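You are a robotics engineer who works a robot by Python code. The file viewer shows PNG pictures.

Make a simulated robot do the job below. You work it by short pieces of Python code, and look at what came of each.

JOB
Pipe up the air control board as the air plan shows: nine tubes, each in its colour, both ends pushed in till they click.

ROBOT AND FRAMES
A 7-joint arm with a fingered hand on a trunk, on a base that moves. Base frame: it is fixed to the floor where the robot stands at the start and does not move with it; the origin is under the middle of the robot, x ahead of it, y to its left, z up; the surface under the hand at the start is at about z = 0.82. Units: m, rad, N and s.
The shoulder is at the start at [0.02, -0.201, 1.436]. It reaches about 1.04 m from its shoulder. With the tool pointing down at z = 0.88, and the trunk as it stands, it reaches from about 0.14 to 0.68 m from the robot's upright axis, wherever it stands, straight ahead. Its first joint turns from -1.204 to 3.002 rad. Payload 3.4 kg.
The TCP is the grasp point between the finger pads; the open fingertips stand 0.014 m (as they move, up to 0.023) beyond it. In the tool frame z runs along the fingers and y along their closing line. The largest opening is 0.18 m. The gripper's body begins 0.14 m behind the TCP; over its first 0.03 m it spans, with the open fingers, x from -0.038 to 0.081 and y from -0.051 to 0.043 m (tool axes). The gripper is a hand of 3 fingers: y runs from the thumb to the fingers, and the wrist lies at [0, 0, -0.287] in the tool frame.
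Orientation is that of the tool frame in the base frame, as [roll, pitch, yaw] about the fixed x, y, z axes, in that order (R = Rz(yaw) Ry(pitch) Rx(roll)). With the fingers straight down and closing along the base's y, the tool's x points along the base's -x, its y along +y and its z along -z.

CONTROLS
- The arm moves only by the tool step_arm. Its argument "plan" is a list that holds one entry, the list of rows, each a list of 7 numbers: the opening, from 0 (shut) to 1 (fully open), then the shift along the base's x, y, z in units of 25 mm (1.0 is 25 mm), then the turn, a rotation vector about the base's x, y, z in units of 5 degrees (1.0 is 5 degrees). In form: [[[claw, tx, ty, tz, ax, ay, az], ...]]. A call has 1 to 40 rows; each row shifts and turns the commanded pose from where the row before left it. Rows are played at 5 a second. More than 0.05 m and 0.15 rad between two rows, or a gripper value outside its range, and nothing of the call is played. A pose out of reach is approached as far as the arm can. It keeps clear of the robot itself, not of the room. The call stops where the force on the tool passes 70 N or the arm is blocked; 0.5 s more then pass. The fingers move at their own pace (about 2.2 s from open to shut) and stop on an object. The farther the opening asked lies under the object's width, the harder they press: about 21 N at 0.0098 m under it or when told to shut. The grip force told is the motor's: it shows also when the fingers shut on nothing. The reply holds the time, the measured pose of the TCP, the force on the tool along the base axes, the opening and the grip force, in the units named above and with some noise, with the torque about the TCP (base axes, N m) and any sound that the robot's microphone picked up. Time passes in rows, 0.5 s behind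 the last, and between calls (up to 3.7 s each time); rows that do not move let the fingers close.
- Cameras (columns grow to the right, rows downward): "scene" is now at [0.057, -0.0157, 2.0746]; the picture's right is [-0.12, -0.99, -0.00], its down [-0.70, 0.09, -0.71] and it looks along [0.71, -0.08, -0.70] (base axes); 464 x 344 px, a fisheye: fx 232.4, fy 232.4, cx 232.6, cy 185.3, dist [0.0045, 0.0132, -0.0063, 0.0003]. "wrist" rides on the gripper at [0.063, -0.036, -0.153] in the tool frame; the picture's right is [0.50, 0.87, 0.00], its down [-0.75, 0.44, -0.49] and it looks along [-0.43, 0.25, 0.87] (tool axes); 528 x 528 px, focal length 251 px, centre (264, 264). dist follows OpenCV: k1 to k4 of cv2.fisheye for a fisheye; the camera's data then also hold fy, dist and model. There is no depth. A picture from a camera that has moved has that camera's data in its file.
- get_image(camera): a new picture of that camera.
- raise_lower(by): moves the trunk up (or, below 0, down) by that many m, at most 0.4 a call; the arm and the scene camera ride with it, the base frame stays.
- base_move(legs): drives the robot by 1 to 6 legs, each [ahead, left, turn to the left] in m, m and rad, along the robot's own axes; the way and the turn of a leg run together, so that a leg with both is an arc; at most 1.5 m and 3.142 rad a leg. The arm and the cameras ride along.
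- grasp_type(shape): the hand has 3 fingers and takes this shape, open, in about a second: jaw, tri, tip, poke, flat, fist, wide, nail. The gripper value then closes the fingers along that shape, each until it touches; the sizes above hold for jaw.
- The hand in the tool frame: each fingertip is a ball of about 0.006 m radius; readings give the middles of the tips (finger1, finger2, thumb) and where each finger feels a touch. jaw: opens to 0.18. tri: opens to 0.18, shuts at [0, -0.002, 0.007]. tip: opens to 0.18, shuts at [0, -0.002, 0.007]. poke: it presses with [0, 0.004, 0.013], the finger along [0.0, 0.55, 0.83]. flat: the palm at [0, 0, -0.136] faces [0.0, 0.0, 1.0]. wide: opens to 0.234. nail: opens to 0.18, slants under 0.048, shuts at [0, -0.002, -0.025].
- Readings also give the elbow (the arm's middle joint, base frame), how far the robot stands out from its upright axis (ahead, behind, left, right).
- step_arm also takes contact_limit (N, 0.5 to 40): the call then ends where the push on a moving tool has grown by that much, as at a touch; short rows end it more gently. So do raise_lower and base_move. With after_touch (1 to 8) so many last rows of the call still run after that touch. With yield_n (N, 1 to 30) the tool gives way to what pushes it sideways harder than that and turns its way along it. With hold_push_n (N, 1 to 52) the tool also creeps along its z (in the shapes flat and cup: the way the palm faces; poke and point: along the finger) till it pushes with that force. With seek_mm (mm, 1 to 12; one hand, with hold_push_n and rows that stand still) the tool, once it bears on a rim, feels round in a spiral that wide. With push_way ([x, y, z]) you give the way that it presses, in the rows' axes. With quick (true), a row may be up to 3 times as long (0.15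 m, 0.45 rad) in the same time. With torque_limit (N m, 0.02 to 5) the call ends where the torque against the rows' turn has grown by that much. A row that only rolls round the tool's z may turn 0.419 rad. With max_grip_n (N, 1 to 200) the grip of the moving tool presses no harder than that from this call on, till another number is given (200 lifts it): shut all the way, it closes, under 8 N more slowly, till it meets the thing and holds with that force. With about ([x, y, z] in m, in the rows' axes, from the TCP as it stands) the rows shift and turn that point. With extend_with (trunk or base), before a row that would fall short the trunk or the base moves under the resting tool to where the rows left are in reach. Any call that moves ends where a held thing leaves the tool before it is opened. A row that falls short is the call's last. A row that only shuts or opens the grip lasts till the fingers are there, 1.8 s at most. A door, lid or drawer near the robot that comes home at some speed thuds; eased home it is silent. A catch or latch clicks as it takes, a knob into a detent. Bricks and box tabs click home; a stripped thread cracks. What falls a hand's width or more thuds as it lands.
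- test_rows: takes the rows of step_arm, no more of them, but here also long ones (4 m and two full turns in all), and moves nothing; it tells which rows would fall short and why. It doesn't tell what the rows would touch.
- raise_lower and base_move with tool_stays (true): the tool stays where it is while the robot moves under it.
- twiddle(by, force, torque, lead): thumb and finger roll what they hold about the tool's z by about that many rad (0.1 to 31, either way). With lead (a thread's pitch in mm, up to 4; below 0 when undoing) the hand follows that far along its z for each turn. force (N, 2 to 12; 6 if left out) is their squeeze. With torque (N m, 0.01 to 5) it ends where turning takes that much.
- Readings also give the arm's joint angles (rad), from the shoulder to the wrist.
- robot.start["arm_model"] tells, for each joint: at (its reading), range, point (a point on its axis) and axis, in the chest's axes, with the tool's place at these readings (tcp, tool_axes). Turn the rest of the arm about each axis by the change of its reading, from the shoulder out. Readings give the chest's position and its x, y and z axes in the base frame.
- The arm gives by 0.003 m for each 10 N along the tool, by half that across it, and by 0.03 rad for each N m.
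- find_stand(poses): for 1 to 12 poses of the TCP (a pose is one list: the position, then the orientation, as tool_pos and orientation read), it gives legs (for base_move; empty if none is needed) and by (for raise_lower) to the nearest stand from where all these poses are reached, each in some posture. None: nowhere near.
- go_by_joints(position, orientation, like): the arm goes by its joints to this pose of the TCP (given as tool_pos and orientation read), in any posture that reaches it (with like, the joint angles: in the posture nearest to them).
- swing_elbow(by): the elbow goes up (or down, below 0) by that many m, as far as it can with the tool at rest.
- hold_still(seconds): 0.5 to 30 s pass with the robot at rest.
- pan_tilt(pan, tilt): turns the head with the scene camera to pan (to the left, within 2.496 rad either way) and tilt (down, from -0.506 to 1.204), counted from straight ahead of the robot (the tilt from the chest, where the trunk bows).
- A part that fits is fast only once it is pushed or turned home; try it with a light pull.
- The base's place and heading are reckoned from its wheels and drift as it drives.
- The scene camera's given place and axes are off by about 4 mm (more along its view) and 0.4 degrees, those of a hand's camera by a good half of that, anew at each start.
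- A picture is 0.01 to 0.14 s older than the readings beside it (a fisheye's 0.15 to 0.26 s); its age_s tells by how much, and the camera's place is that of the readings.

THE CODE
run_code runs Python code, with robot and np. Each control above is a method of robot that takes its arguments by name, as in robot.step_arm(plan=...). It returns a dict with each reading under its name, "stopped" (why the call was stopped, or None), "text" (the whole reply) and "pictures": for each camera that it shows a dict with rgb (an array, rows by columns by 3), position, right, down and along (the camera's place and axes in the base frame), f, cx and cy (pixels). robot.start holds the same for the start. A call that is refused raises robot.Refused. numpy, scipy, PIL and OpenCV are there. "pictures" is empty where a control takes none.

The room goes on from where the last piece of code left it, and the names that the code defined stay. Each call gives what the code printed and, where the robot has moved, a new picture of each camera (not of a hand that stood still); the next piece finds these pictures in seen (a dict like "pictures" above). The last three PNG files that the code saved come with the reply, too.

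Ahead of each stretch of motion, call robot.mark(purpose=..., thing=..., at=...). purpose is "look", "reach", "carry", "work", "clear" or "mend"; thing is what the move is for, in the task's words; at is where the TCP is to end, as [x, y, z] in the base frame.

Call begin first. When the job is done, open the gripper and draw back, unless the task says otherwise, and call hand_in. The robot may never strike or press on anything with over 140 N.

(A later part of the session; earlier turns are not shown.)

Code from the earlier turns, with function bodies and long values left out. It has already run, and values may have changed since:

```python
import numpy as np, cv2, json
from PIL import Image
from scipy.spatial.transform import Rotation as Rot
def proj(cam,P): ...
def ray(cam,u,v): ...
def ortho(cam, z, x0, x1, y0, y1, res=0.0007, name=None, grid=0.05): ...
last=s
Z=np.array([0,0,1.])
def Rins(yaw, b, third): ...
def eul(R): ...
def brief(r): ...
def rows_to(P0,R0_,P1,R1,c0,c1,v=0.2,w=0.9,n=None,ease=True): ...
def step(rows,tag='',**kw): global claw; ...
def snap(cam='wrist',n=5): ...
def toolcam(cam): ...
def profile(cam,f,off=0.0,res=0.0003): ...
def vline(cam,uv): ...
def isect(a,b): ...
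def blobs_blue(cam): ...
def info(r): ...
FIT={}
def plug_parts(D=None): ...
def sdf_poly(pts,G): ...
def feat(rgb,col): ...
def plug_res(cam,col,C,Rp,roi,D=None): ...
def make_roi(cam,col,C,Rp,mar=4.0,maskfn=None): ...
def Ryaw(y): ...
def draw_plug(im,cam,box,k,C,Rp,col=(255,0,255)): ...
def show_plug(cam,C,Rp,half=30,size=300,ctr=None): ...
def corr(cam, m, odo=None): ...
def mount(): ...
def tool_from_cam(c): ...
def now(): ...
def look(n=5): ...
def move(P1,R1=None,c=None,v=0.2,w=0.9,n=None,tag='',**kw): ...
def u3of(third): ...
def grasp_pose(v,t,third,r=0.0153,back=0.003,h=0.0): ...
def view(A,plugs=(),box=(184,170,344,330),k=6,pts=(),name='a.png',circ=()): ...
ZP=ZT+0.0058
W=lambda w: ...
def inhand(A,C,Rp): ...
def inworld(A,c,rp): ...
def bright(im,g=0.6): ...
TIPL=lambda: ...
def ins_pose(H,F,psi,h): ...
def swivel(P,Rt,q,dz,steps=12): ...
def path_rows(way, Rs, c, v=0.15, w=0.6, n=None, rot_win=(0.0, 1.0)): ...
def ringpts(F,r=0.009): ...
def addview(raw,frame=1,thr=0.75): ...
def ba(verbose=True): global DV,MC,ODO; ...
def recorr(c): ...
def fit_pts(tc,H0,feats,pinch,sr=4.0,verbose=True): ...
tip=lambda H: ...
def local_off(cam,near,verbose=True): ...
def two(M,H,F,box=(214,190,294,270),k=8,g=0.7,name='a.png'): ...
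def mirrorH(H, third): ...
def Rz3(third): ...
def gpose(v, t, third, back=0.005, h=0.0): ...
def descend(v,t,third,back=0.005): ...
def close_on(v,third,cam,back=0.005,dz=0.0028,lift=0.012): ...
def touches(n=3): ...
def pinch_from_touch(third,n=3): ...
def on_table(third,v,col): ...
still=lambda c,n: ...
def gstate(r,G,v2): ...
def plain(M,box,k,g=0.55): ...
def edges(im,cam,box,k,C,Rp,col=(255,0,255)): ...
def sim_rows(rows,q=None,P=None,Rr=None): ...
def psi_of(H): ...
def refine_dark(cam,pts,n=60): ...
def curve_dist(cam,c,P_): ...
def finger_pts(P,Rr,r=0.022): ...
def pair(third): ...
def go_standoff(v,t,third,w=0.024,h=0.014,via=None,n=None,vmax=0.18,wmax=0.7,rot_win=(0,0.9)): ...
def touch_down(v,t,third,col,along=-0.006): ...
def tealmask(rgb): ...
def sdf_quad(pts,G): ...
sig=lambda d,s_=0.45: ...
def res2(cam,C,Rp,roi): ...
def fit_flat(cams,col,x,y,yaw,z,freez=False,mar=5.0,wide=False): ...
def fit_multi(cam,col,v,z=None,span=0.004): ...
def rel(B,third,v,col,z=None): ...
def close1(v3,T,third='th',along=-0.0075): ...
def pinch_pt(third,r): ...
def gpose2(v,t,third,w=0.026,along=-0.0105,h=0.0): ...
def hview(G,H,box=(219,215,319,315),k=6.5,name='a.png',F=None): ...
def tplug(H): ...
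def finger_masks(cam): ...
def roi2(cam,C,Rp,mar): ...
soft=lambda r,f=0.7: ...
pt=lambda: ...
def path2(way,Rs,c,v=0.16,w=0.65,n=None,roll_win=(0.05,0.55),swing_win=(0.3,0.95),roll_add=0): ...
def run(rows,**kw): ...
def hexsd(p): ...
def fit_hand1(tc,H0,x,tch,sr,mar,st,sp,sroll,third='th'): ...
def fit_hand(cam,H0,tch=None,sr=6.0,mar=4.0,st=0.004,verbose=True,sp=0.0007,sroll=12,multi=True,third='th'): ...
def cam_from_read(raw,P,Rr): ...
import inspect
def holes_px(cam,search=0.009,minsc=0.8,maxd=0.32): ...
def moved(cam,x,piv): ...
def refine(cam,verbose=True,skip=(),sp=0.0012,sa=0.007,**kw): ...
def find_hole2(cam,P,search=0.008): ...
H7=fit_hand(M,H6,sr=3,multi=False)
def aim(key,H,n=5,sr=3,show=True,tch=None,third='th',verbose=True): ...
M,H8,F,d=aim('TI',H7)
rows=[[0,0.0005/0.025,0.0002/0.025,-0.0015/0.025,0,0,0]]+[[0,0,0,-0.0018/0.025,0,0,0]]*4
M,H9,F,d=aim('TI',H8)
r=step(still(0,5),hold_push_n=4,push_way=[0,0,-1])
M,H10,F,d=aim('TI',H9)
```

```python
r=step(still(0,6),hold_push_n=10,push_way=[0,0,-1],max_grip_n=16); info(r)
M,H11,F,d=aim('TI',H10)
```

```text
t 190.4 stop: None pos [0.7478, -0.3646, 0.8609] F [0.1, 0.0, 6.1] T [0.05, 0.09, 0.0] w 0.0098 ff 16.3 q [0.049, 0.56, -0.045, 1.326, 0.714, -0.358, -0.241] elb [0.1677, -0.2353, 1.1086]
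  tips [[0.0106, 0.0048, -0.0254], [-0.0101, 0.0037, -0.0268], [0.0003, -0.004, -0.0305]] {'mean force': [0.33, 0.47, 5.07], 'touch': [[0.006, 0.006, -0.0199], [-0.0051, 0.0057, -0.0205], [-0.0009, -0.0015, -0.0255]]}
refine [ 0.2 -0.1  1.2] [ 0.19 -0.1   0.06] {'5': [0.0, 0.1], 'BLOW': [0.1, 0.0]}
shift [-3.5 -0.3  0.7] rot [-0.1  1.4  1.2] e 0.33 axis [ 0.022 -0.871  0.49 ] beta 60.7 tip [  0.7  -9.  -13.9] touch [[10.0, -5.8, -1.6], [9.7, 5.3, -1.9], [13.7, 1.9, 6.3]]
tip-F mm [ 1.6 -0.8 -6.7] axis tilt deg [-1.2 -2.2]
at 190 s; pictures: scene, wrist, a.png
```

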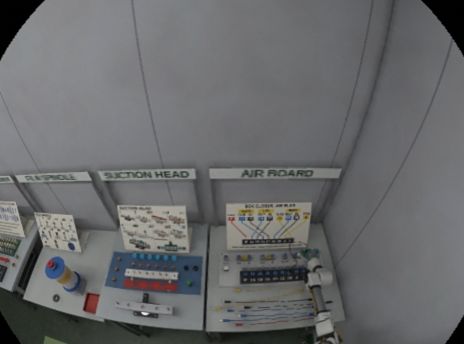

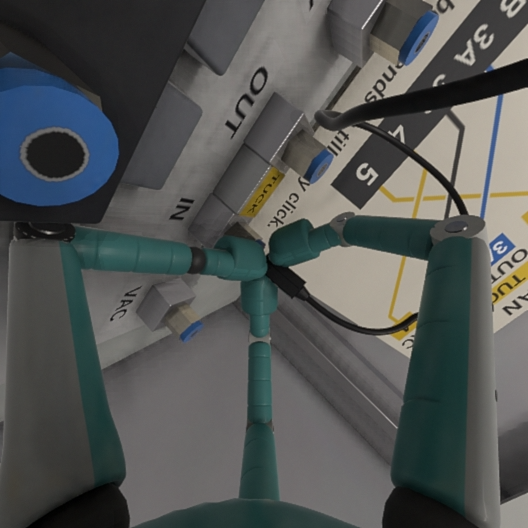

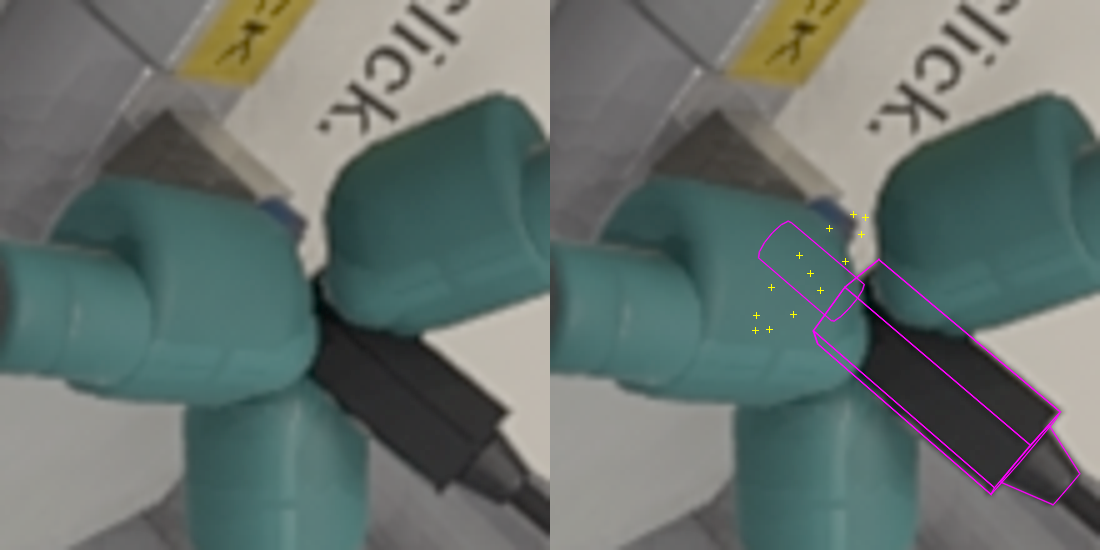

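```python
P,Rr=now(); robot.mark(purpose='work',thing='black tube plug at TUCK IN: grip higher to press it home',at=(P+[0,0,0.02]).tolist())
w=W(0.019)
rows=[[w,0,0,0.001/0.025,0,0,0],[w,0,0,0.0005/0.025,0,0,0]]+[[w,-0.0003/0.025,0,0.006/0.025,0,0,0]]*3
r=step(rows); info(r)
M=look(5); M2=refine(M,minsc=0.7)
def seated(key,depth,psi=-6):
    psi=np.radians(psi); top=-np.array([np.cos(psi),np.sin(psi),0]); Rp=np.stack([-Z,np.cross(top,-Z),top],1); return FIT[key]+Z*(TIPL()-depth),Rp
Hs=inhand(M2,*seated('TI',0.0067,0)); hview(M2,Hs,box=(204,200,314,310),k=5,F=FIT['TI'])
print(np.round(1000*(np.array(last['fingertips'])-Hs[0])@Hs[1],1))
```

```text
t 192.0 stop: None pos [0.7476, -0.3652, 0.8767] F [0.1, 0.1, 0.5] T [0.0, 0.02, 0.0] w 0.0192 ff 0.1 q [0.028, 0.564, -0.019, 1.382, 0.682, -0.4, -0.208] elb [0.1611, -0.2425, 1.1126]
  tips [[0.0143, 0.008, -0.0248], [-0.0136, 0.0084, -0.0252], [0.0002, -0.0143, -0.0248]] {}
refine [-1.6  1.3  0.5] [ 0.12  0.08 -0.02] {'TO': [0.2, -0.2], 'VAC': [-0.2, 0.2]}
[[ -9.  -13.4   2. ]
 [-11.2  14.4   2. ]
 [  9.3   1.8  13.3]]
at 192 s; pictures: scene, wrist, a.png
```

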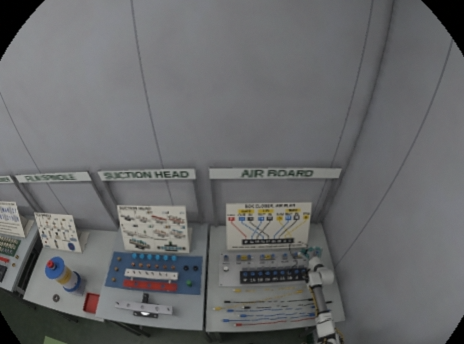

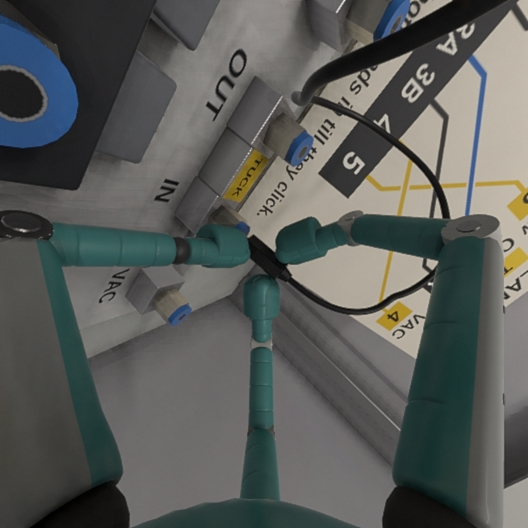

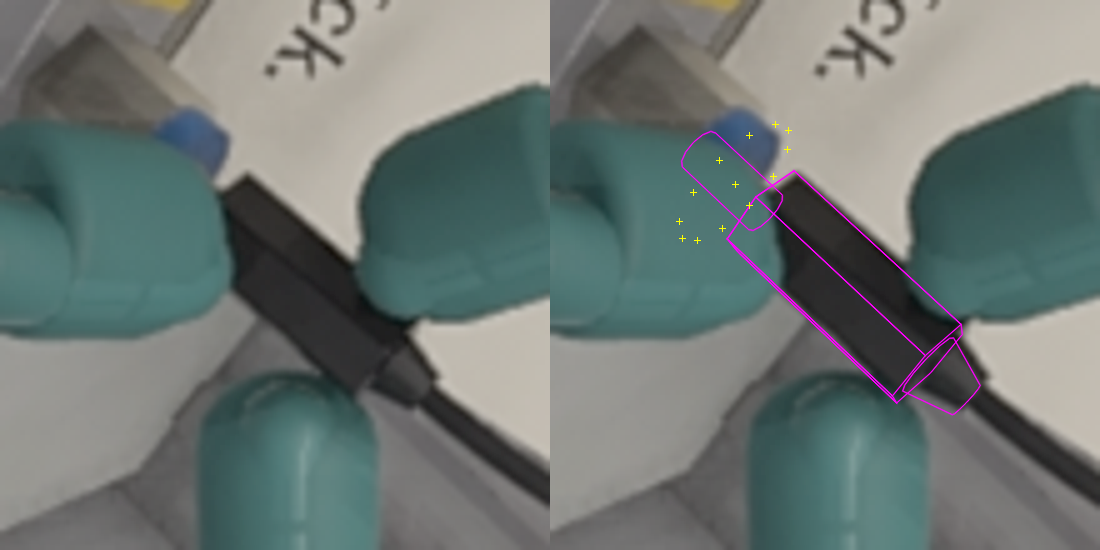

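```python
robot.mark(purpose='work',thing='black tube plug: press home in TUCK IN',at=(now()[0]+[0.003,0,-0.005]).tolist())
rows=[[w,0.002/0.025,0,0.001/0.025,0,0,0],[0,0.0015/0.025,0,0.0005/0.025,0,0,0],[0,0,0,0,0,0,0],[0,0,0,0,0,0,0]]
r=step(rows,max_grip_n=200); info(r)
M,H12,F,d=aim('TI',inhand(refine(look(3),verbose=False),*seated('TI',0.0067,0)))
print(np.round(1000*(np.array(last['fingertips'])-H12[0])@H12[1],1))
```

```text
t 193.4 stop: None pos [0.7455, -0.3649, 0.8739] F [-8.7, -1.2, 0.3] T [0.0, -0.04, 0.03] w 0.0089 ff 0.0 q [0.028, 0.562, -0.017, 1.386, 0.677, -0.407, -0.204] elb [0.1602, -0.2379, 1.1084]
  tips [[0.0125, 0.0064, -0.0253], [-0.0107, 0.006, -0.0248], [0.0007, -0.0081, -0.0233]] {'mean force': [-6.33, -0.37, 0.15], 'touch': [None, None, [0.0012, -0.0065, -0.0164]]}
refine [-0.3  0.2  2.1] [ 0.05 -0.26 -0.18] {'5': [-0.4, 0.2], 'BLOW': [-0.1, 0.4], 'TO': [1.0, -1.3], 'VAC': [-0.1, 0.2]}
Traceback (most recent call last):
  File "code99", line 4, in <module>
    M,H12,F,d=aim('TI',inhand(refine(look(3),verbose=False),*seated('TI',0.0067,0)))
              ~~~^^^^^^^^^^^^^^^^^^^^^^^^^^^^^^^^^^^^^^^^^^^^^^^^^^^^^^^^^^^^^^^^^^^
  File "code94", line 2, in aim
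    M=look(n); M2=refine(M,minsc=0.7,verbose=verbose); Hn=fit_hand(M,H,tch,sr=sr,multi=False,third=third); F=FIT[key]
                                                          ~~~~~~~~^^^^^^^^^^^^^^^^^^^^^^^^^^^^^^^^^^^^^^^
  File "code84", line 15, in fit_hand
    tch=np.array(last['touch']) if tch is None else tch
        ~~~~~~~~^^^^^^^^^^^^^^^
ValueError: setting an array element with a sequence. The requested array has an inhomogeneous shape after 1 dimensions. The detected shape was (3,) + inhomogeneous part.
at 193 s; pictures: scene, wrist
```

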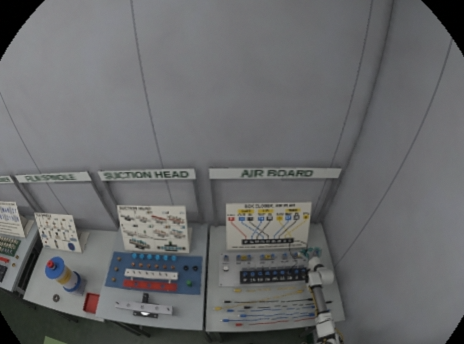

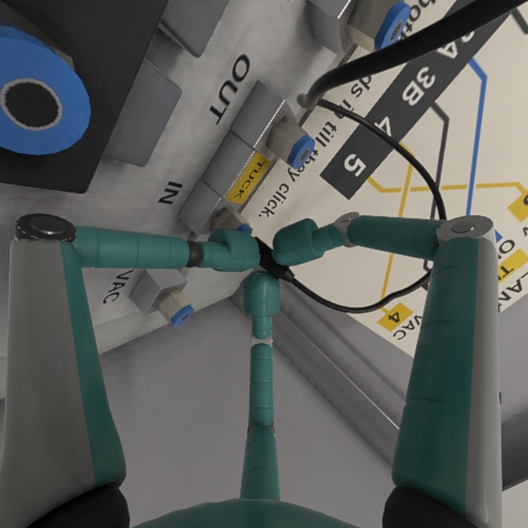

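```python
print(last['text'][-600:])
M=look(5); M2=refine(M,minsc=0.7)
Hs=inhand(M2,*seated('TI',0.0067,0)); hview(M2,Hs,box=(204,200,314,310),k=5,F=FIT['TI'])
print(np.round(1000*(np.array(last['fingertips'])-Hs[0])@Hs[1],1)); tplug(Hs); print(M2['tool'][0])
```

```text
.0
shape: nail
fingertips: [[0.0125, 0.0064, -0.0253], [-0.0107, 0.006, -0.0248], [0.0007, -0.0081, -0.0233]]
touch: [-, -, [0.0012, -0.0065, -0.0164]]
joint angles: [0.028, 0.562, -0.017, 1.386, 0.677, -0.407, -0.204]
elbow: [0.1602, -0.2379, 1.1084]
joints allow a turn about the tool's z of: [5.411, -4.887]
trunk travel left (down, up): [-0.541, 0.001]
robot x, y, heading: [0.0962, 0.1668, -0.005]
stands out: [0.642, 0.289, 0.267, 0.606]
chest position: [0.0995, 0.1594, 1.4331]
chest axes: [[1.0, -0.0013, 0.0001], [0.0013, 1.0, 0.0055], [-0.0001, -0.0055, 1.0]]
head pan, tilt: [-0.12, 0.777]
refine [-0.3  0.2  2.1] [ 0.05 -0.26 -0.18] {'5': [-0.4, 0.2], 'BLOW': [-0.1, 0.4], 'TO': [1.0, -1.3], 'VAC': [-0.1, 0.2]}
[[ -6.7 -11.6   4.7]
 [ -7.5  11.6   4.4]
 [  6.1   1.   10.4]]
  touches in plug frame [None, None, [8.3, 0.6, 3.7]]
[ 0.74500524 -0.36333105  0.87534116]
at 193 s; pictures: a.png
```

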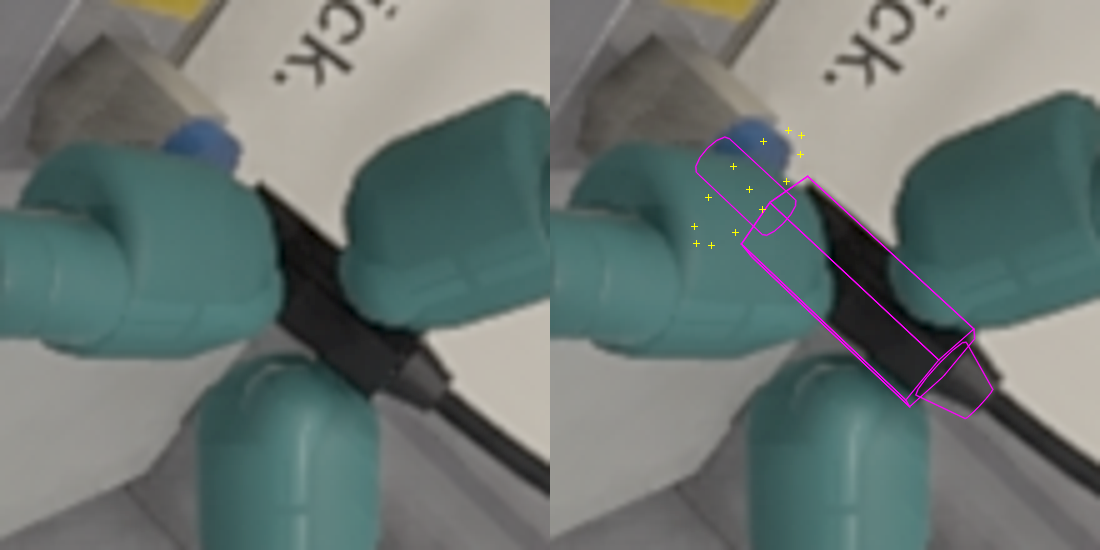

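```python
def regrip_pose(key,depth,psi,beta,along=-0.008,upo=0.0005):
    C,Rp=seated(key,depth,psi); Rt=Rins(np.radians(psi),beta,'th')
    return C+Rp@np.array([along,0,upo])-Rt@np.array([0,0.0062,-0.025]),Rt
Pg,Rg=regrip_pose('TI',0.0067,0,40); P,Rr=M2['tool']; print(Pg,P,np.degrees(Rot.from_matrix(Rg@Rr.T).as_rotvec()))
robot.mark(purpose='mend',thing='black tube plug at TUCK IN: grip it steeper',at=Pg.tolist())
w=W(0.020); rv=np.degrees(Rot.from_matrix(Rg@Rr.T).as_rotvec())/5; dP=(Pg-P-np.array([0.002,0,0]))/0.025
rows=[[w,0,0,0,0,0,0]]+[[w,*(dP/4),*(rv/4)]]*4; sim_rows(rows)
r=step(rows); info(r)
M=look(5); M2=refine(M,minsc=0.7)
Hs=inhand(M2,*seated('TI',0.0067,0)); hview(M2,Hs,box=(204,200,314,310),k=5,F=FIT['TI'])
print(np.round(1000*(np.array(last['fingertips'])-Hs[0])@Hs[1],1), np.round(1000*(Pg-M2['tool'][0]),1))
```

```text
[ 0.74211896 -0.36137283  0.87125724] [ 0.74500524 -0.36333105  0.87534116] [ 3.3220968  19.02428305 -0.72331681]
min wall gap elbow 0.172 wrist 0.105 err 0.0000 min|q6| 0.40 end q [ 0.19  0.62 -0.09  1.36  0.67 -0.85 -0.07] elb [ 0.21 -0.26  1.13]
t 196.3 stop: None pos [0.7468, -0.3635, 0.8747] F [-0.3, -0.3, 0.7] T [0.01, -0.02, 0.02] w 0.0205 ff 0.1 q [0.182, 0.634, -0.093, 1.382, 0.672, -0.84, -0.056] elb [0.2044, -0.2605, 1.1311]
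  tips [[0.0152, 0.0084, -0.0242], [-0.015, 0.0076, -0.0249], [0.0006, -0.0167, -0.0251]] {}
refine [0.6 1.3 0.6] [-0.03 -0.12 -0.13] {'BLOW': [-0.1, 0.1], 'TO': [0.3, -0.4], 'VAC': [-0.0, 0.2]}
[[-12.3 -14.6  -4.5]
 [-12.2  15.6  -3.4]
 [  3.4  -0.1  15.2]] [-3.   0.5 -3.5]
at 196 s; pictures: scene, wrist, a.png
```

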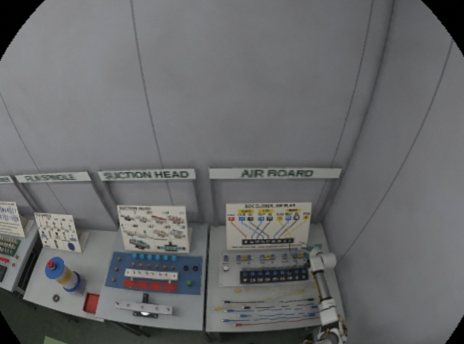

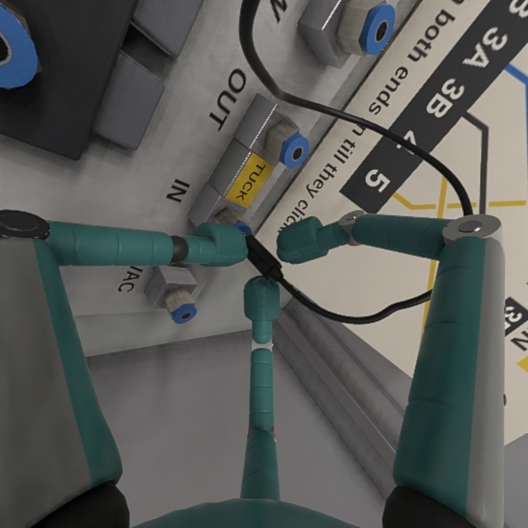

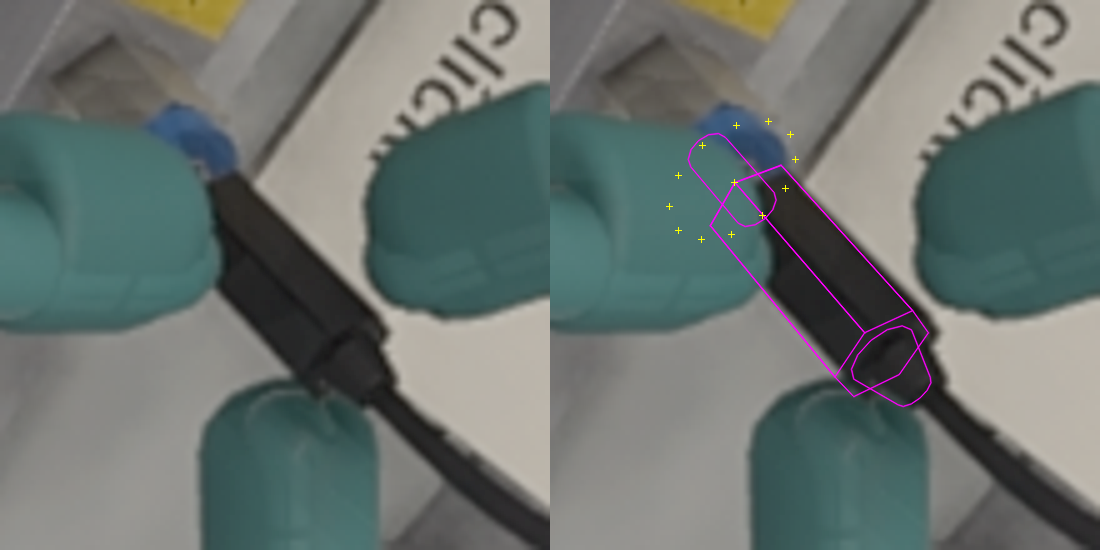

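```python
robot.mark(purpose='work',thing='black tube plug: press home in TUCK IN',at=(now()[0]+[0,0,-0.009]).tolist())
rows=[[w,-0.001/0.025,0.0005/0.025,-0.003/0.025,0,0,0]]+still(0,3)
r=step(rows,max_grip_n=200); info(r)
M=look(5); M2=refine(M,minsc=0.7)
Hs=inhand(M2,*seated('TI',0.0067,0)); hview(M2,Hs,box=(204,200,314,310),k=5,F=FIT['TI'])
print(np.round(1000*(np.array(last['fingertips'])-Hs[0])@Hs[1],1)); tplug(Hs)
```

```text
t 198.1 stop: None pos [0.7434, -0.3624, 0.8714] F [-2.7, 0.3, 0.3] T [0.03, 0.01, 0.01] w 0.0086 ff 20.9 q [0.178, 0.63, -0.094, 1.381, 0.667, -0.836, -0.054] elb [0.2058, -0.2573, 1.1352]
  tips [[0.0103, 0.0038, -0.0237], [-0.0111, 0.0052, -0.0254], [-0.0005, -0.0026, -0.0318]] {'mean force': [-1.75, 0.23, -0.08], 'touch': [[0.0062, 0.0051, -0.0207], [-0.0051, 0.0058, -0.0204], [-0.0012, -0.0013, -0.024]]}
refine [-0.1  1.   1.4] [ 0.06 -0.08 -0.25] {'BLOW': [-0.0, 0.1], 'TO': [0.3, -0.4], 'VAC': [-0.1, 0.2]}
[[ -5.4 -11.2  -0.1]
 [ -7.5  10.2  -0. ]
 [ -7.4  -0.4  10.1]]
  touches in plug frame [[-3.9, -7.1, -3.0], [-4.1, 4.2, -3.7], [-2.3, 0.3, 4.0]]
at 198 s; pictures: scene, wrist, a.png
```

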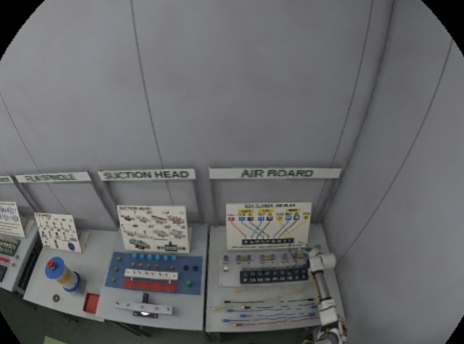

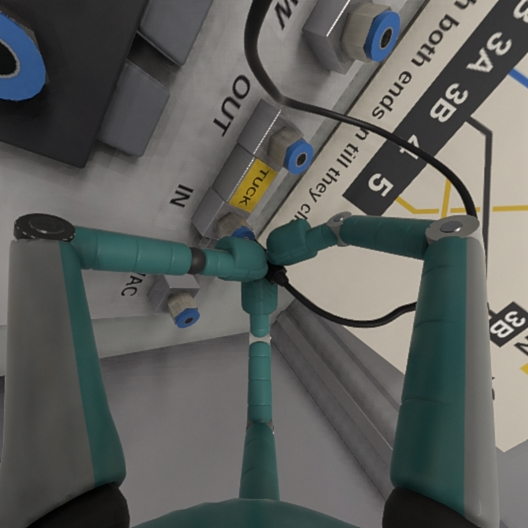

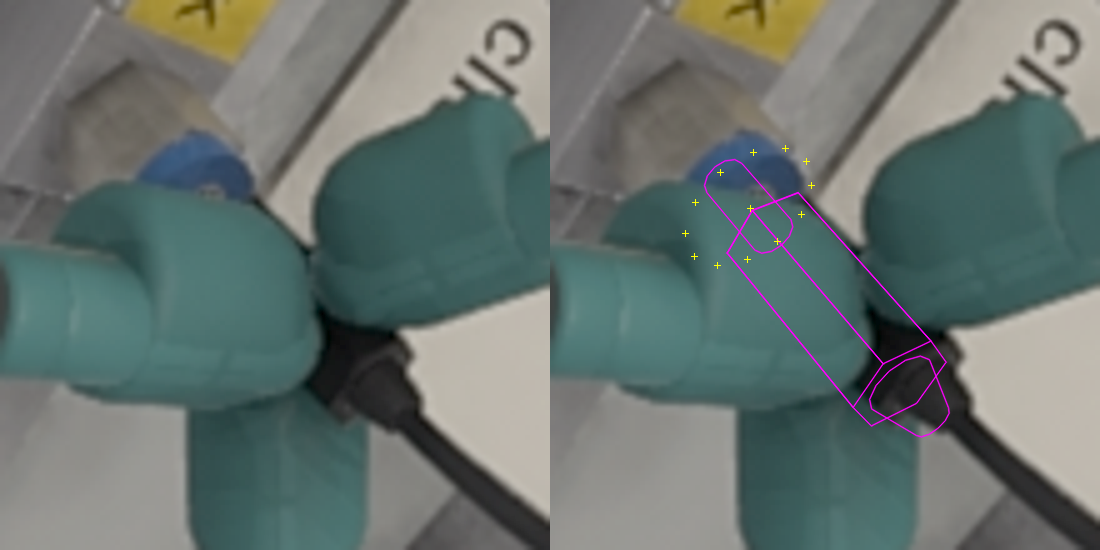

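```python
r=step(still(0,6),hold_push_n=20,push_way=[0,0,-1]); info(r)
M=look(5); M2=refine(M,minsc=0.7)
Hs=inhand(M2,*seated('TI',0.012,0)); hview(M2,Hs,box=(204,200,314,310),k=5,F=FIT['TI']); tplug(Hs)
```

```text
t 199.8 stop: None pos [0.744, -0.3633, 0.8616] F [-4.9, -0.8, 9.9] T [0.01, -0.03, 0.04] w 0.0099 ff 21.1 q [0.188, 0.62, -0.103, 1.339, 0.675, -0.801, -0.079] elb [0.2089, -0.257, 1.1323]
  tips [[0.0106, 0.0047, -0.0252], [-0.0111, 0.0058, -0.0262], [0.0005, -0.002, -0.0322]] {'mean force': [-5.24, 0.37, 10.76], 'touch': [[0.0066, 0.0057, -0.0208], [-0.006, 0.0069, -0.0212], [0.0006, 0.0003, -0.0263]]}
refine [-0.3  0.6  0.6] [-0.02 -0.01 -0.38] {'BLOW': [-0.1, 0.1], 'TO': [0.4, -0.4], 'VAC': [-0.2, 0.2]}
  touches in plug frame [[-0.7, -6.7, -3.5], [-1.8, 5.9, -4.1], [-1.3, -0.7, 4.2]]
at 200 s; pictures: scene, wrist, a.png
```

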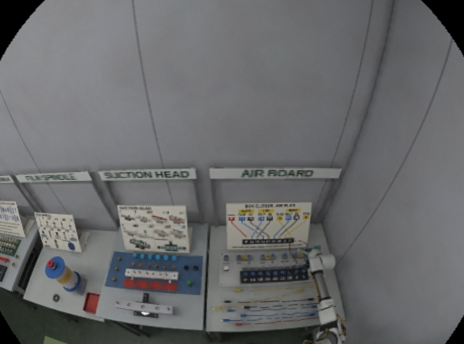

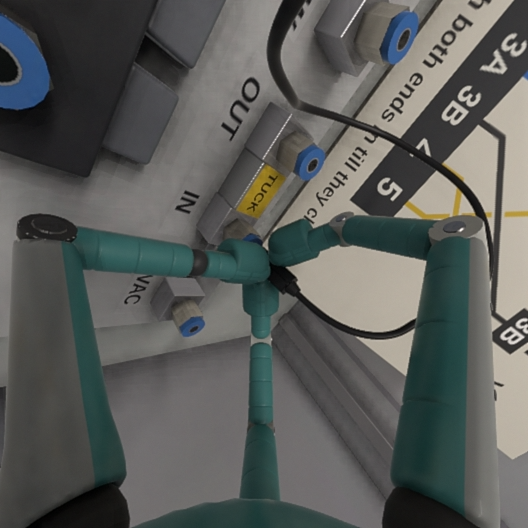

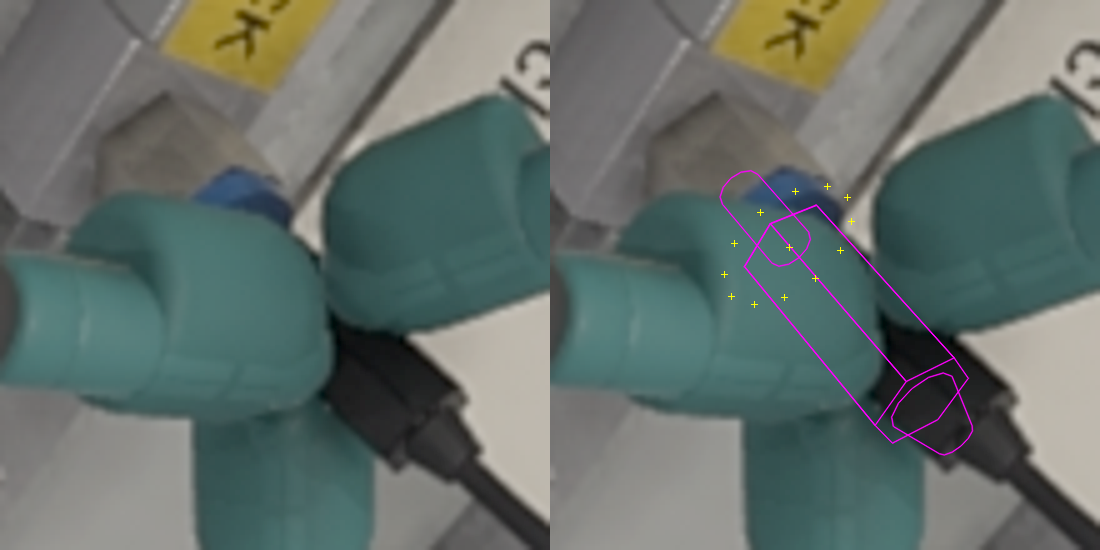

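```python
rows=[[0,-0.0013/0.025,-0.0001/0.025,0.001/0.025,0,0,0]]*2+still(0,2)
r=step(rows); info(r)
M=look(5); M2=refine(M,minsc=0.7)
Hs=inhand(M2,*seated('TI',0.0067,0)); hview(M2,Hs,box=(204,200,314,310),k=5,F=FIT['TI']); tplug(Hs)
```

```text
t 200.7 stop: None pos [0.7435, -0.3635, 0.8619] F [-2.7, 2.8, 8.4] T [-0.05, 0.02, -0.02] w 0.0094 ff 21.6 q [0.185, 0.623, -0.101, 1.344, 0.677, -0.805, -0.077] elb [0.2098, -0.2581, 1.1338]
  tips [[0.0106, 0.0047, -0.0252], [-0.0108, 0.006, -0.0243], [0.0001, -0.0017, -0.032]] {'mean force': [-2.93, 1.18, 8.18], 'touch': [[0.0054, 0.006, -0.0201], [-0.0061, 0.007, -0.0214], [0.0014, 0.0, -0.0264]]}
refine [-0.3  0.6  0.7] [-0.   -0.02 -0.36] {'BLOW': [-0.1, 0.1], 'TO': [0.4, -0.4], 'VAC': [-0.2, 0.2]}
  touches in plug frame [[4.6, -5.3, -3.8], [3.0, 6.2, -3.7], [3.8, -1.3, 4.9]]
at 201 s; pictures: scene, wrist, a.png
```

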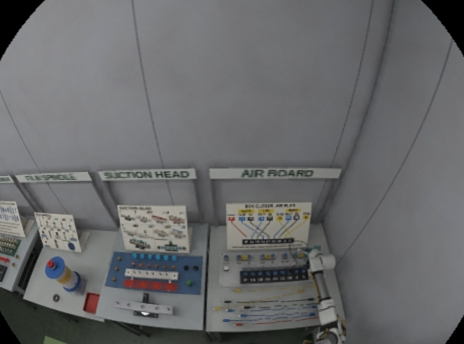

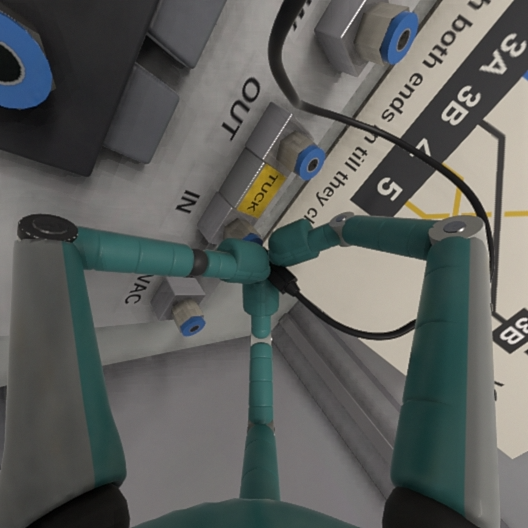

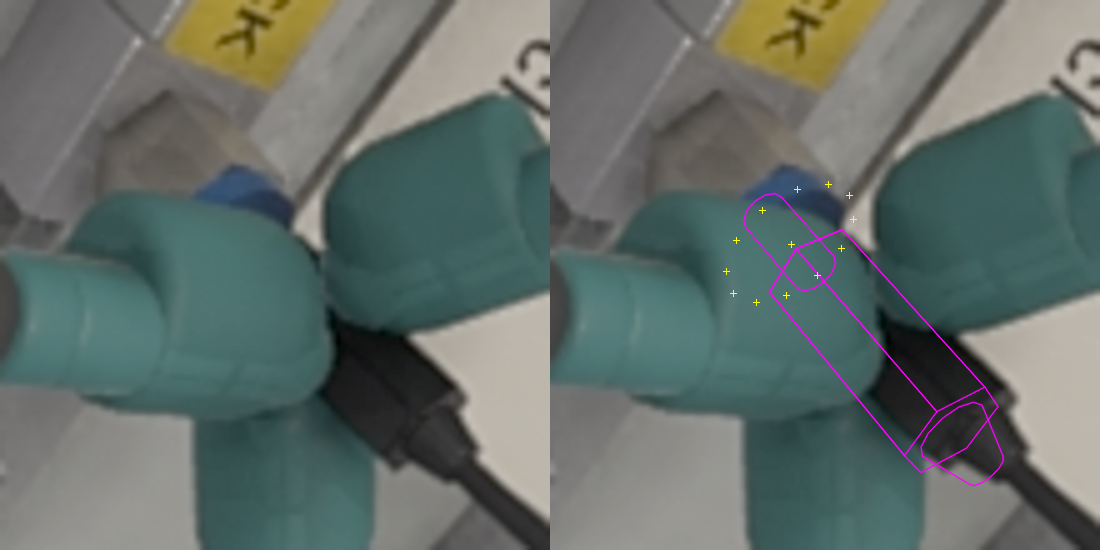

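```python
rows=[[0,-0.0012/0.025,0.0003/0.025,0,0,0,0]]*2+still(0,2)
r=step(rows); info(r)
r=step(still(0,3),hold_push_n=19,push_way=[0,0,-1]); info(r)
M=look(5); M2=refine(M,minsc=0.7)
Hs=inhand(M2,*seated('TI',0.012,0)); hview(M2,Hs,box=(204,200,314,310),k=5,F=FIT['TI']); tplug(Hs)
```

```text
t 201.6 stop: None pos [0.7428, -0.3633, 0.8625] F [1.6, -0.4, 6.9] T [-0.05, 0.07, 0.02] w 0.0084 ff 20.8 q [0.175, 0.623, -0.096, 1.354, 0.674, -0.805, -0.072] elb [0.2065, -0.2562, 1.1312]
  tips [[0.0113, 0.0055, -0.0247], [-0.0108, 0.006, -0.0243], [0.0002, -0.0005, -0.0322]] {'mean force': [0.66, -0.02, 7.4], 'touch': [[0.0055, 0.0068, -0.021], [-0.0058, 0.0082, -0.0207], [0.0013, 0.0003, -0.0248]]}
t 202.6 stop: None pos [0.7405, -0.3637, 0.8562] F [-1.5, 0.3, 8.9] T [0.01, 0.09, -0.03] w 0.0078 ff 21.1 q [0.176, 0.62, -0.101, 1.337, 0.677, -0.792, -0.08] elb [0.2055, -0.2518, 1.1328]
  tips [[0.0113, 0.0055, -0.0247], [-0.0112, 0.0078, -0.0245], [-0.0001, -0.0034, -0.0298]] {'mean force': [-0.46, 0.31, 9.68], 'touch': [[0.0068, 0.0086, -0.0204], [-0.0054, 0.008, -0.0207], [-0.001, -0.0005, -0.023]], 'heard': 'snap'}
refine [-0.9  0.7  1.1] [ 0.04  0.01 -0.36] {'BLOW': [-0.0, 0.1], 'TO': [0.4, -0.3], 'VAC': [-0.2, 0.2]}
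  touches in plug frame [[4.3, -6.6, -2.2], [4.4, 5.6, -1.5], [8.2, 1.2, 6.4]]
at 203 s; pictures: scene, wrist, a.png
```

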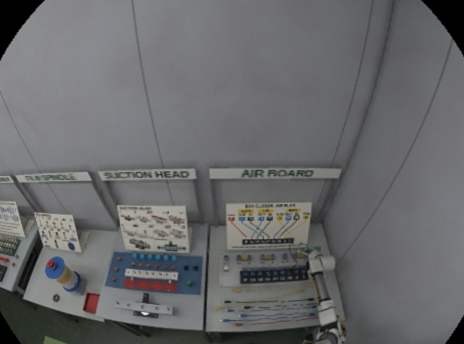

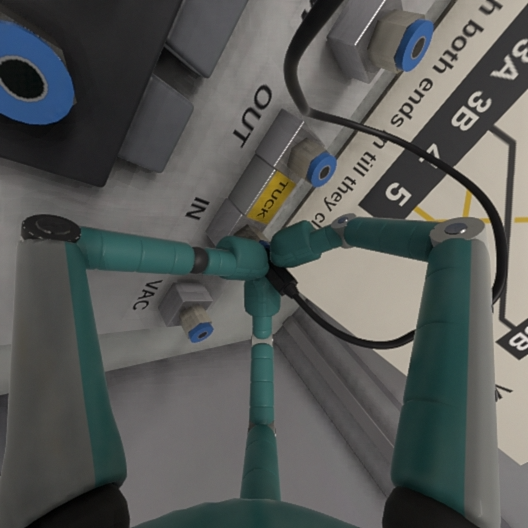

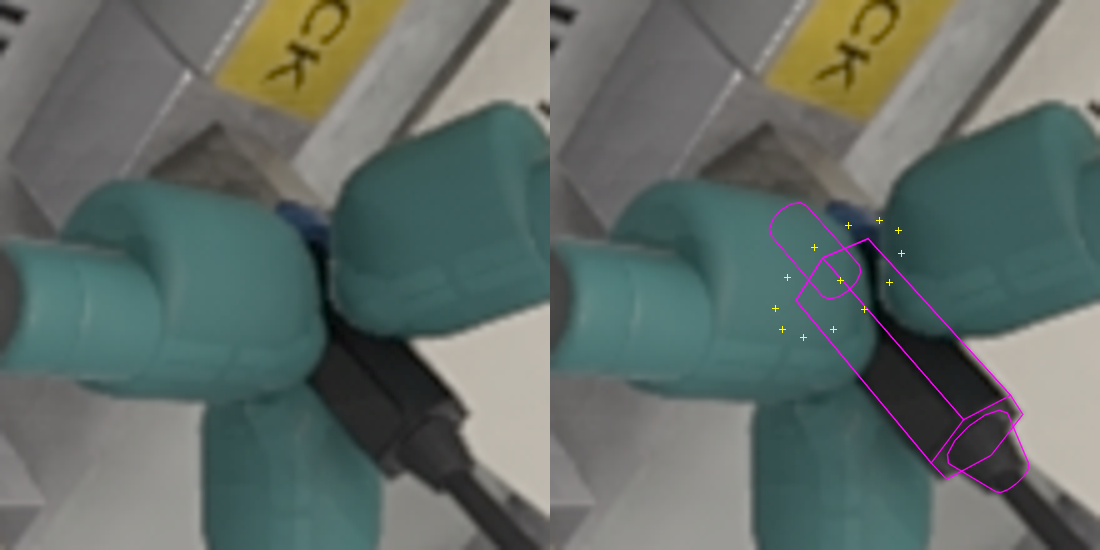

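```python
robot.mark(purpose='work',thing='black tube plug at TUCK IN: light pull',at=now()[0].tolist())
r=step(still(0,4),hold_push_n=3,push_way=[0,0,1]); info(r)
M=look(3); M2=refine(M,minsc=0.7)
Hs=inhand(M2,*seated('TI',0.012,0)); hview(M2,Hs,box=(204,200,314,310),k=5,F=FIT['TI']); tplug(Hs)
```

```text
t 203.8 stop: None pos [0.7406, -0.3635, 0.8567] F [2.9, -2.1, -2.3] T [0.0, 0.02, 0.0] w 0.0071 ff 20.7 q [0.168, 0.625, -0.096, 1.365, 0.67, -0.817, -0.063] elb [0.203, -0.2559, 1.1312]
  tips [[0.0105, 0.0051, -0.0253], [-0.0114, 0.0048, -0.0247], [0.0, -0.0054, -0.0276]] {'mean force': [1.78, -1.14, 2.23], 'touch': [[0.0064, 0.0062, -0.0198], [-0.0059, 0.0069, -0.0203], [-0.0002, -0.0032, -0.0211]]}
refine [0.  0.1 0.4] [-0.12 -0.03 -0.3 ] {'BLOW': [-0.1, 0.1], 'TO': [0.3, -0.3], 'VAC': [-0.1, 0.1]}
  touches in plug frame [[4.0, -6.4, -0.4], [3.2, 5.9, -0.6], [9.0, 0.2, 7.6]]
at 204 s; pictures: scene, wrist, a.png
```

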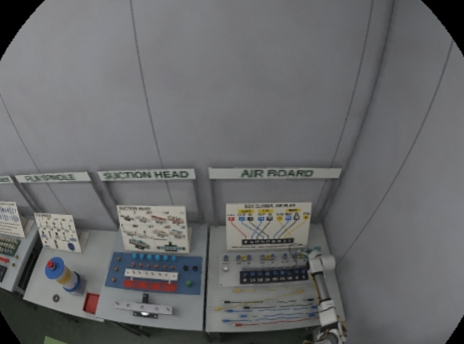

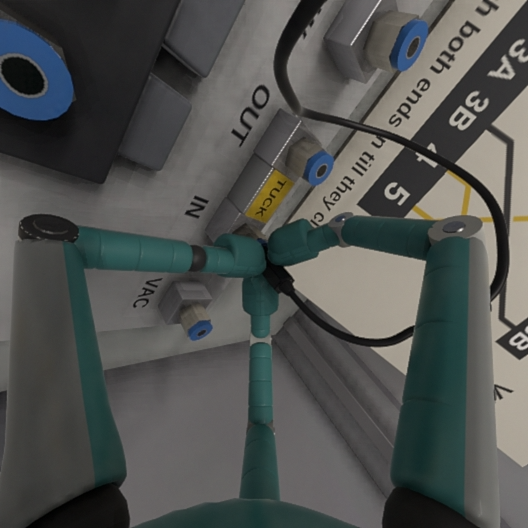

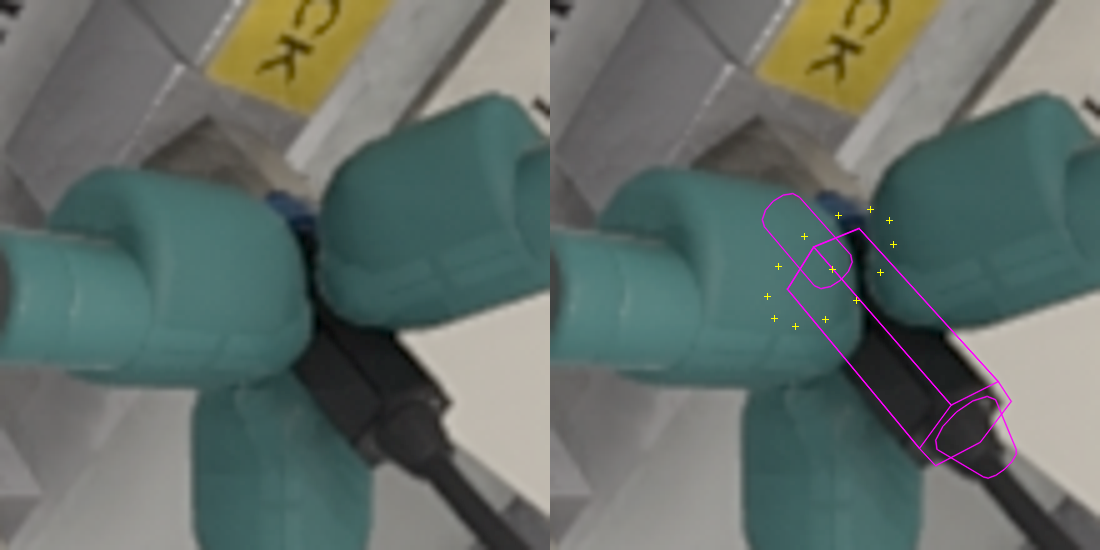

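```python
P,Rr=now(); w=W(0.028)
Pe=np.array([0.60,-0.385,0.99])
robot.mark(purpose='clear',thing='black tube plug at TUCK IN',at=Pe.tolist())
rows=still(w,1)+path_rows([P,P-Rr[:,2]*0.05+[0,-0.003,0],P-Rr[:,2]*0.10+[0,-0.02,0],Pe],[Rr,Rr],w,v=0.16); sim_rows(rows)
r=step(rows); info(r)
S=snap('scene',6); A=look(4)
Image.fromarray(cv2.resize(A['rgb'],None,fx=2,fy=2,interpolation=cv2.INTER_CUBIC)).save('a.png')
ortho(S,ZP,0.3,0.85,-0.52,0.25,0.0006,'b.png')
```

```text
min wall gap elbow 0.095 wrist 0.066 err 0.0000 min|q6| 0.82 end q [-0.36  0.79  0.33  1.97  0.8  -1.03  0.08] elb [ 0.06 -0.32  1.18]
t 207.4 stop: None pos [0.5987, -0.3887, 0.9972] F [-0.2, -0.1, -0.1] T [-0.02, -0.02, 0.01] w 0.0281 ff 0.0 q [-0.367, 0.794, 0.342, 1.984, 0.803, -1.03, 0.079] elb [0.0542, -0.3131, 1.179]
  tips [[0.0183, 0.0095, -0.0254], [-0.0185, 0.0097, -0.0251], [-0.0001, -0.0204, -0.0255]] {}
at 207 s; pictures: scene, wrist, a.png, b.png
```

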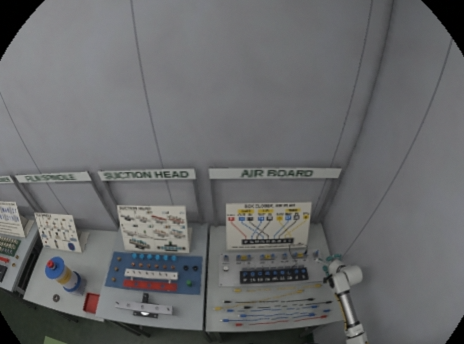

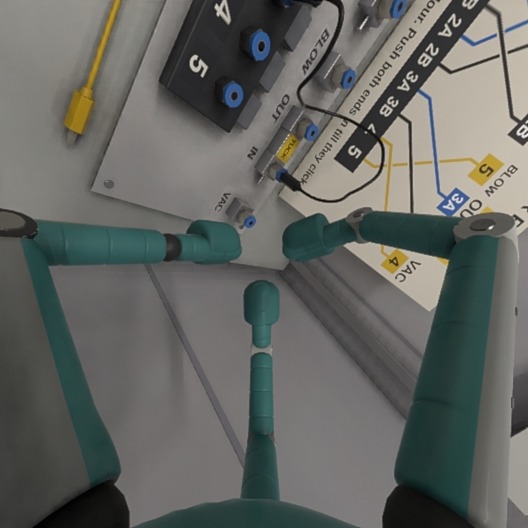

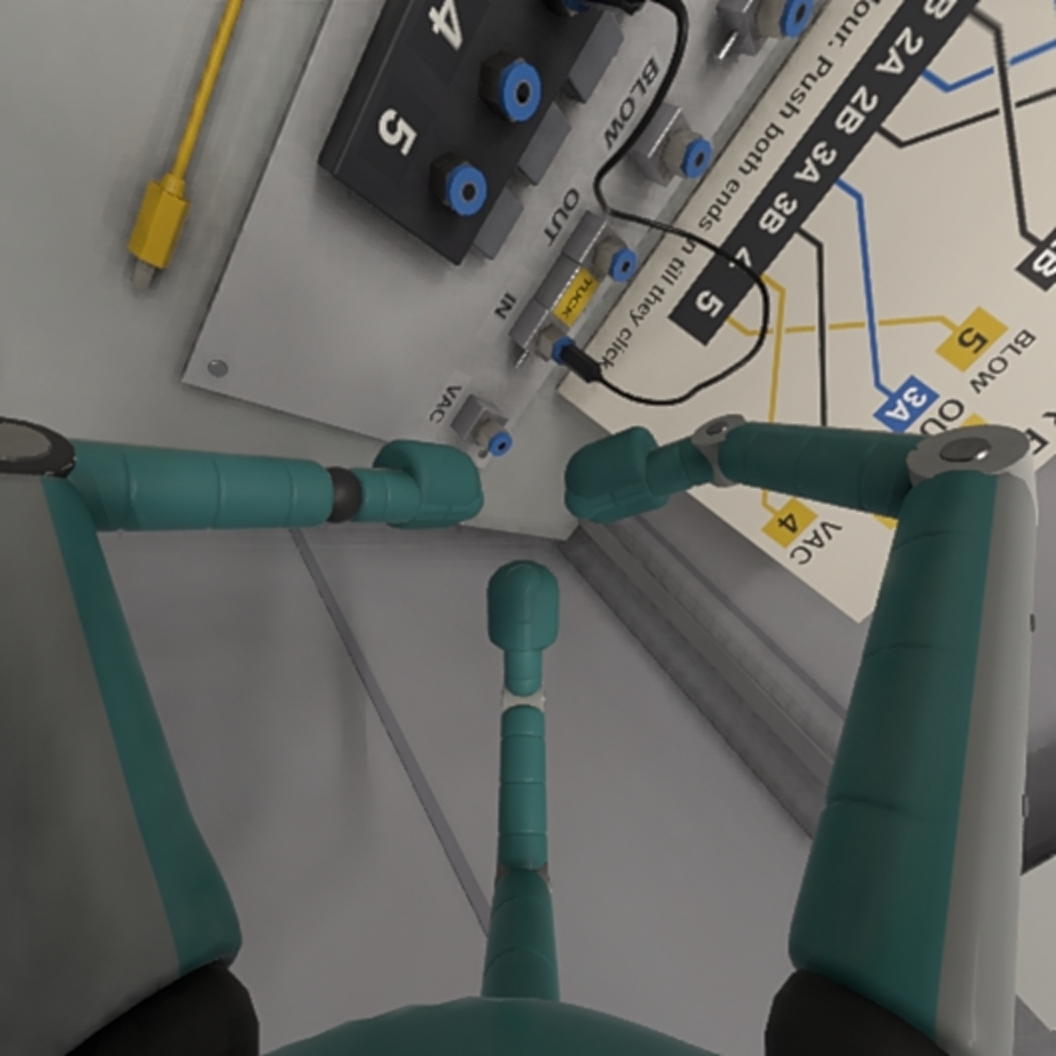

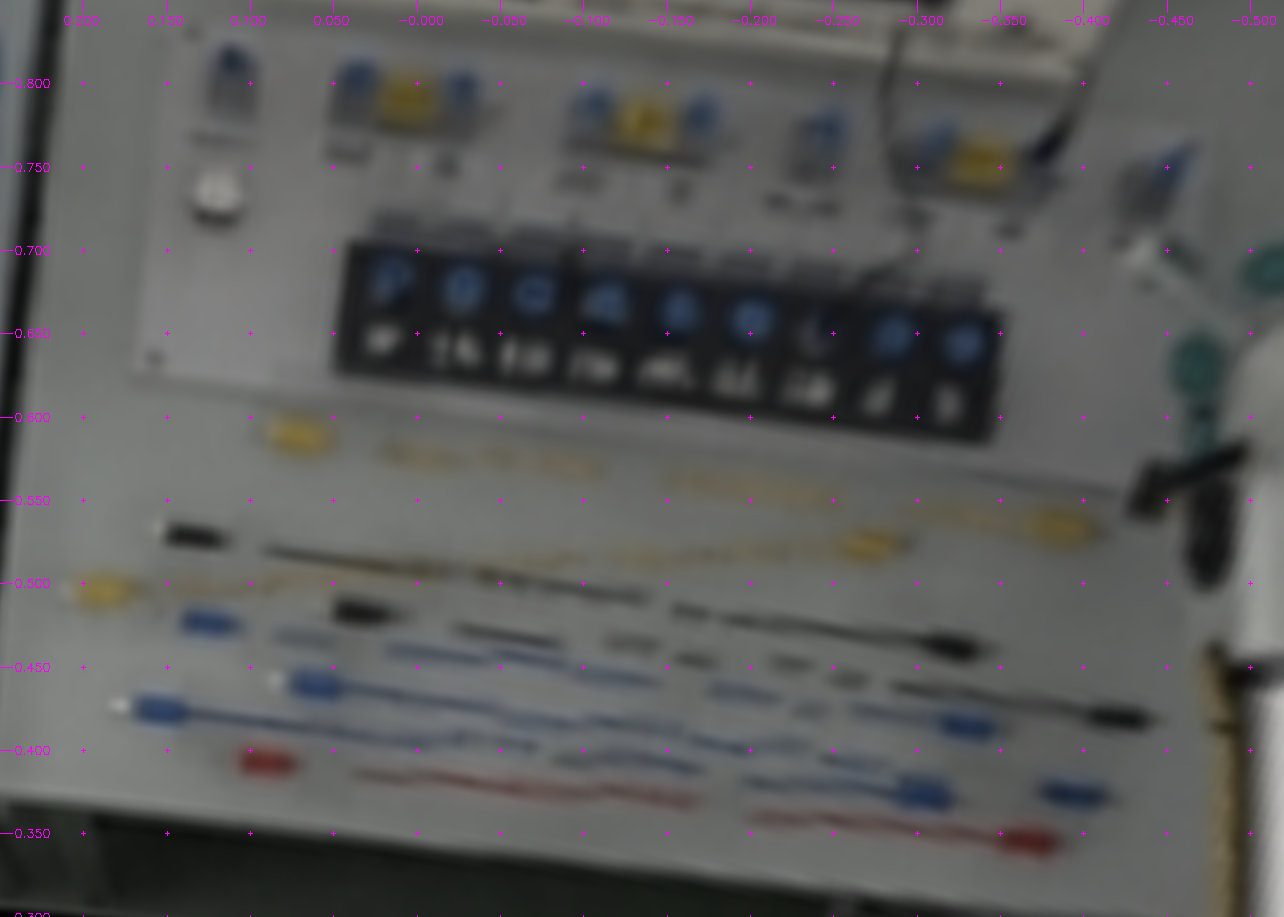

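```python
A2=refine(A,minsc=0.75)
x0,y0,k=270,215,11
im=cv2.resize(S['rgb'][y0:y0+80,x0:x0+70],None,fx=k,fy=k,interpolation=cv2.INTER_CUBIC); im=np.clip(im.astype(float)*1.6,0,255).astype(np.uint8)
pts=np.array([(640,5),(680,20),(680,60),(650,110),(605,170),(605,208),(660,226),(725,248),(765,290),(755,350),(700,392),(650,402),(605,382)])/2
for n_,p in enumerate(pts):
    d=ray(A2,*p) if len(inspect.signature(ray).parameters)==3 else ray(A2,p)
    for z in np.arange(0.86,1.02,0.02):
        s_=(z-A2['position'][2])/d[2]
        if s_>0:
            u,v=proj(S,A2['position']+d*s_); c=(int((u-x0)*k),int((v-y0)*k)); cv2.circle(im,c,2,(255,0,0) if abs(z-0.90)<1e-6 else (0,255,0) if abs(z-0.96)<1e-6 else (255,255,0),-1)
            if abs(z-0.96)<1e-6: cv2.putText(im,str(n_),c,0,0.45,(0,255,255),1)
Image.fromarray(im).save('a.png'); print(A2['position'])
ortho(A2,ZP,0.48,0.66,-0.48,-0.25,0.00025,'b.png',grid=0.02)
```

```text
refine [-0.2  0.4 -0. ] [0.09 0.09 0.21] {'4': [-0.1, -0.1], '5': [0.1, 0.1]}
[ 0.47357767 -0.3227489   1.09044877]
at 207 s; pictures: a.png, b.png
```

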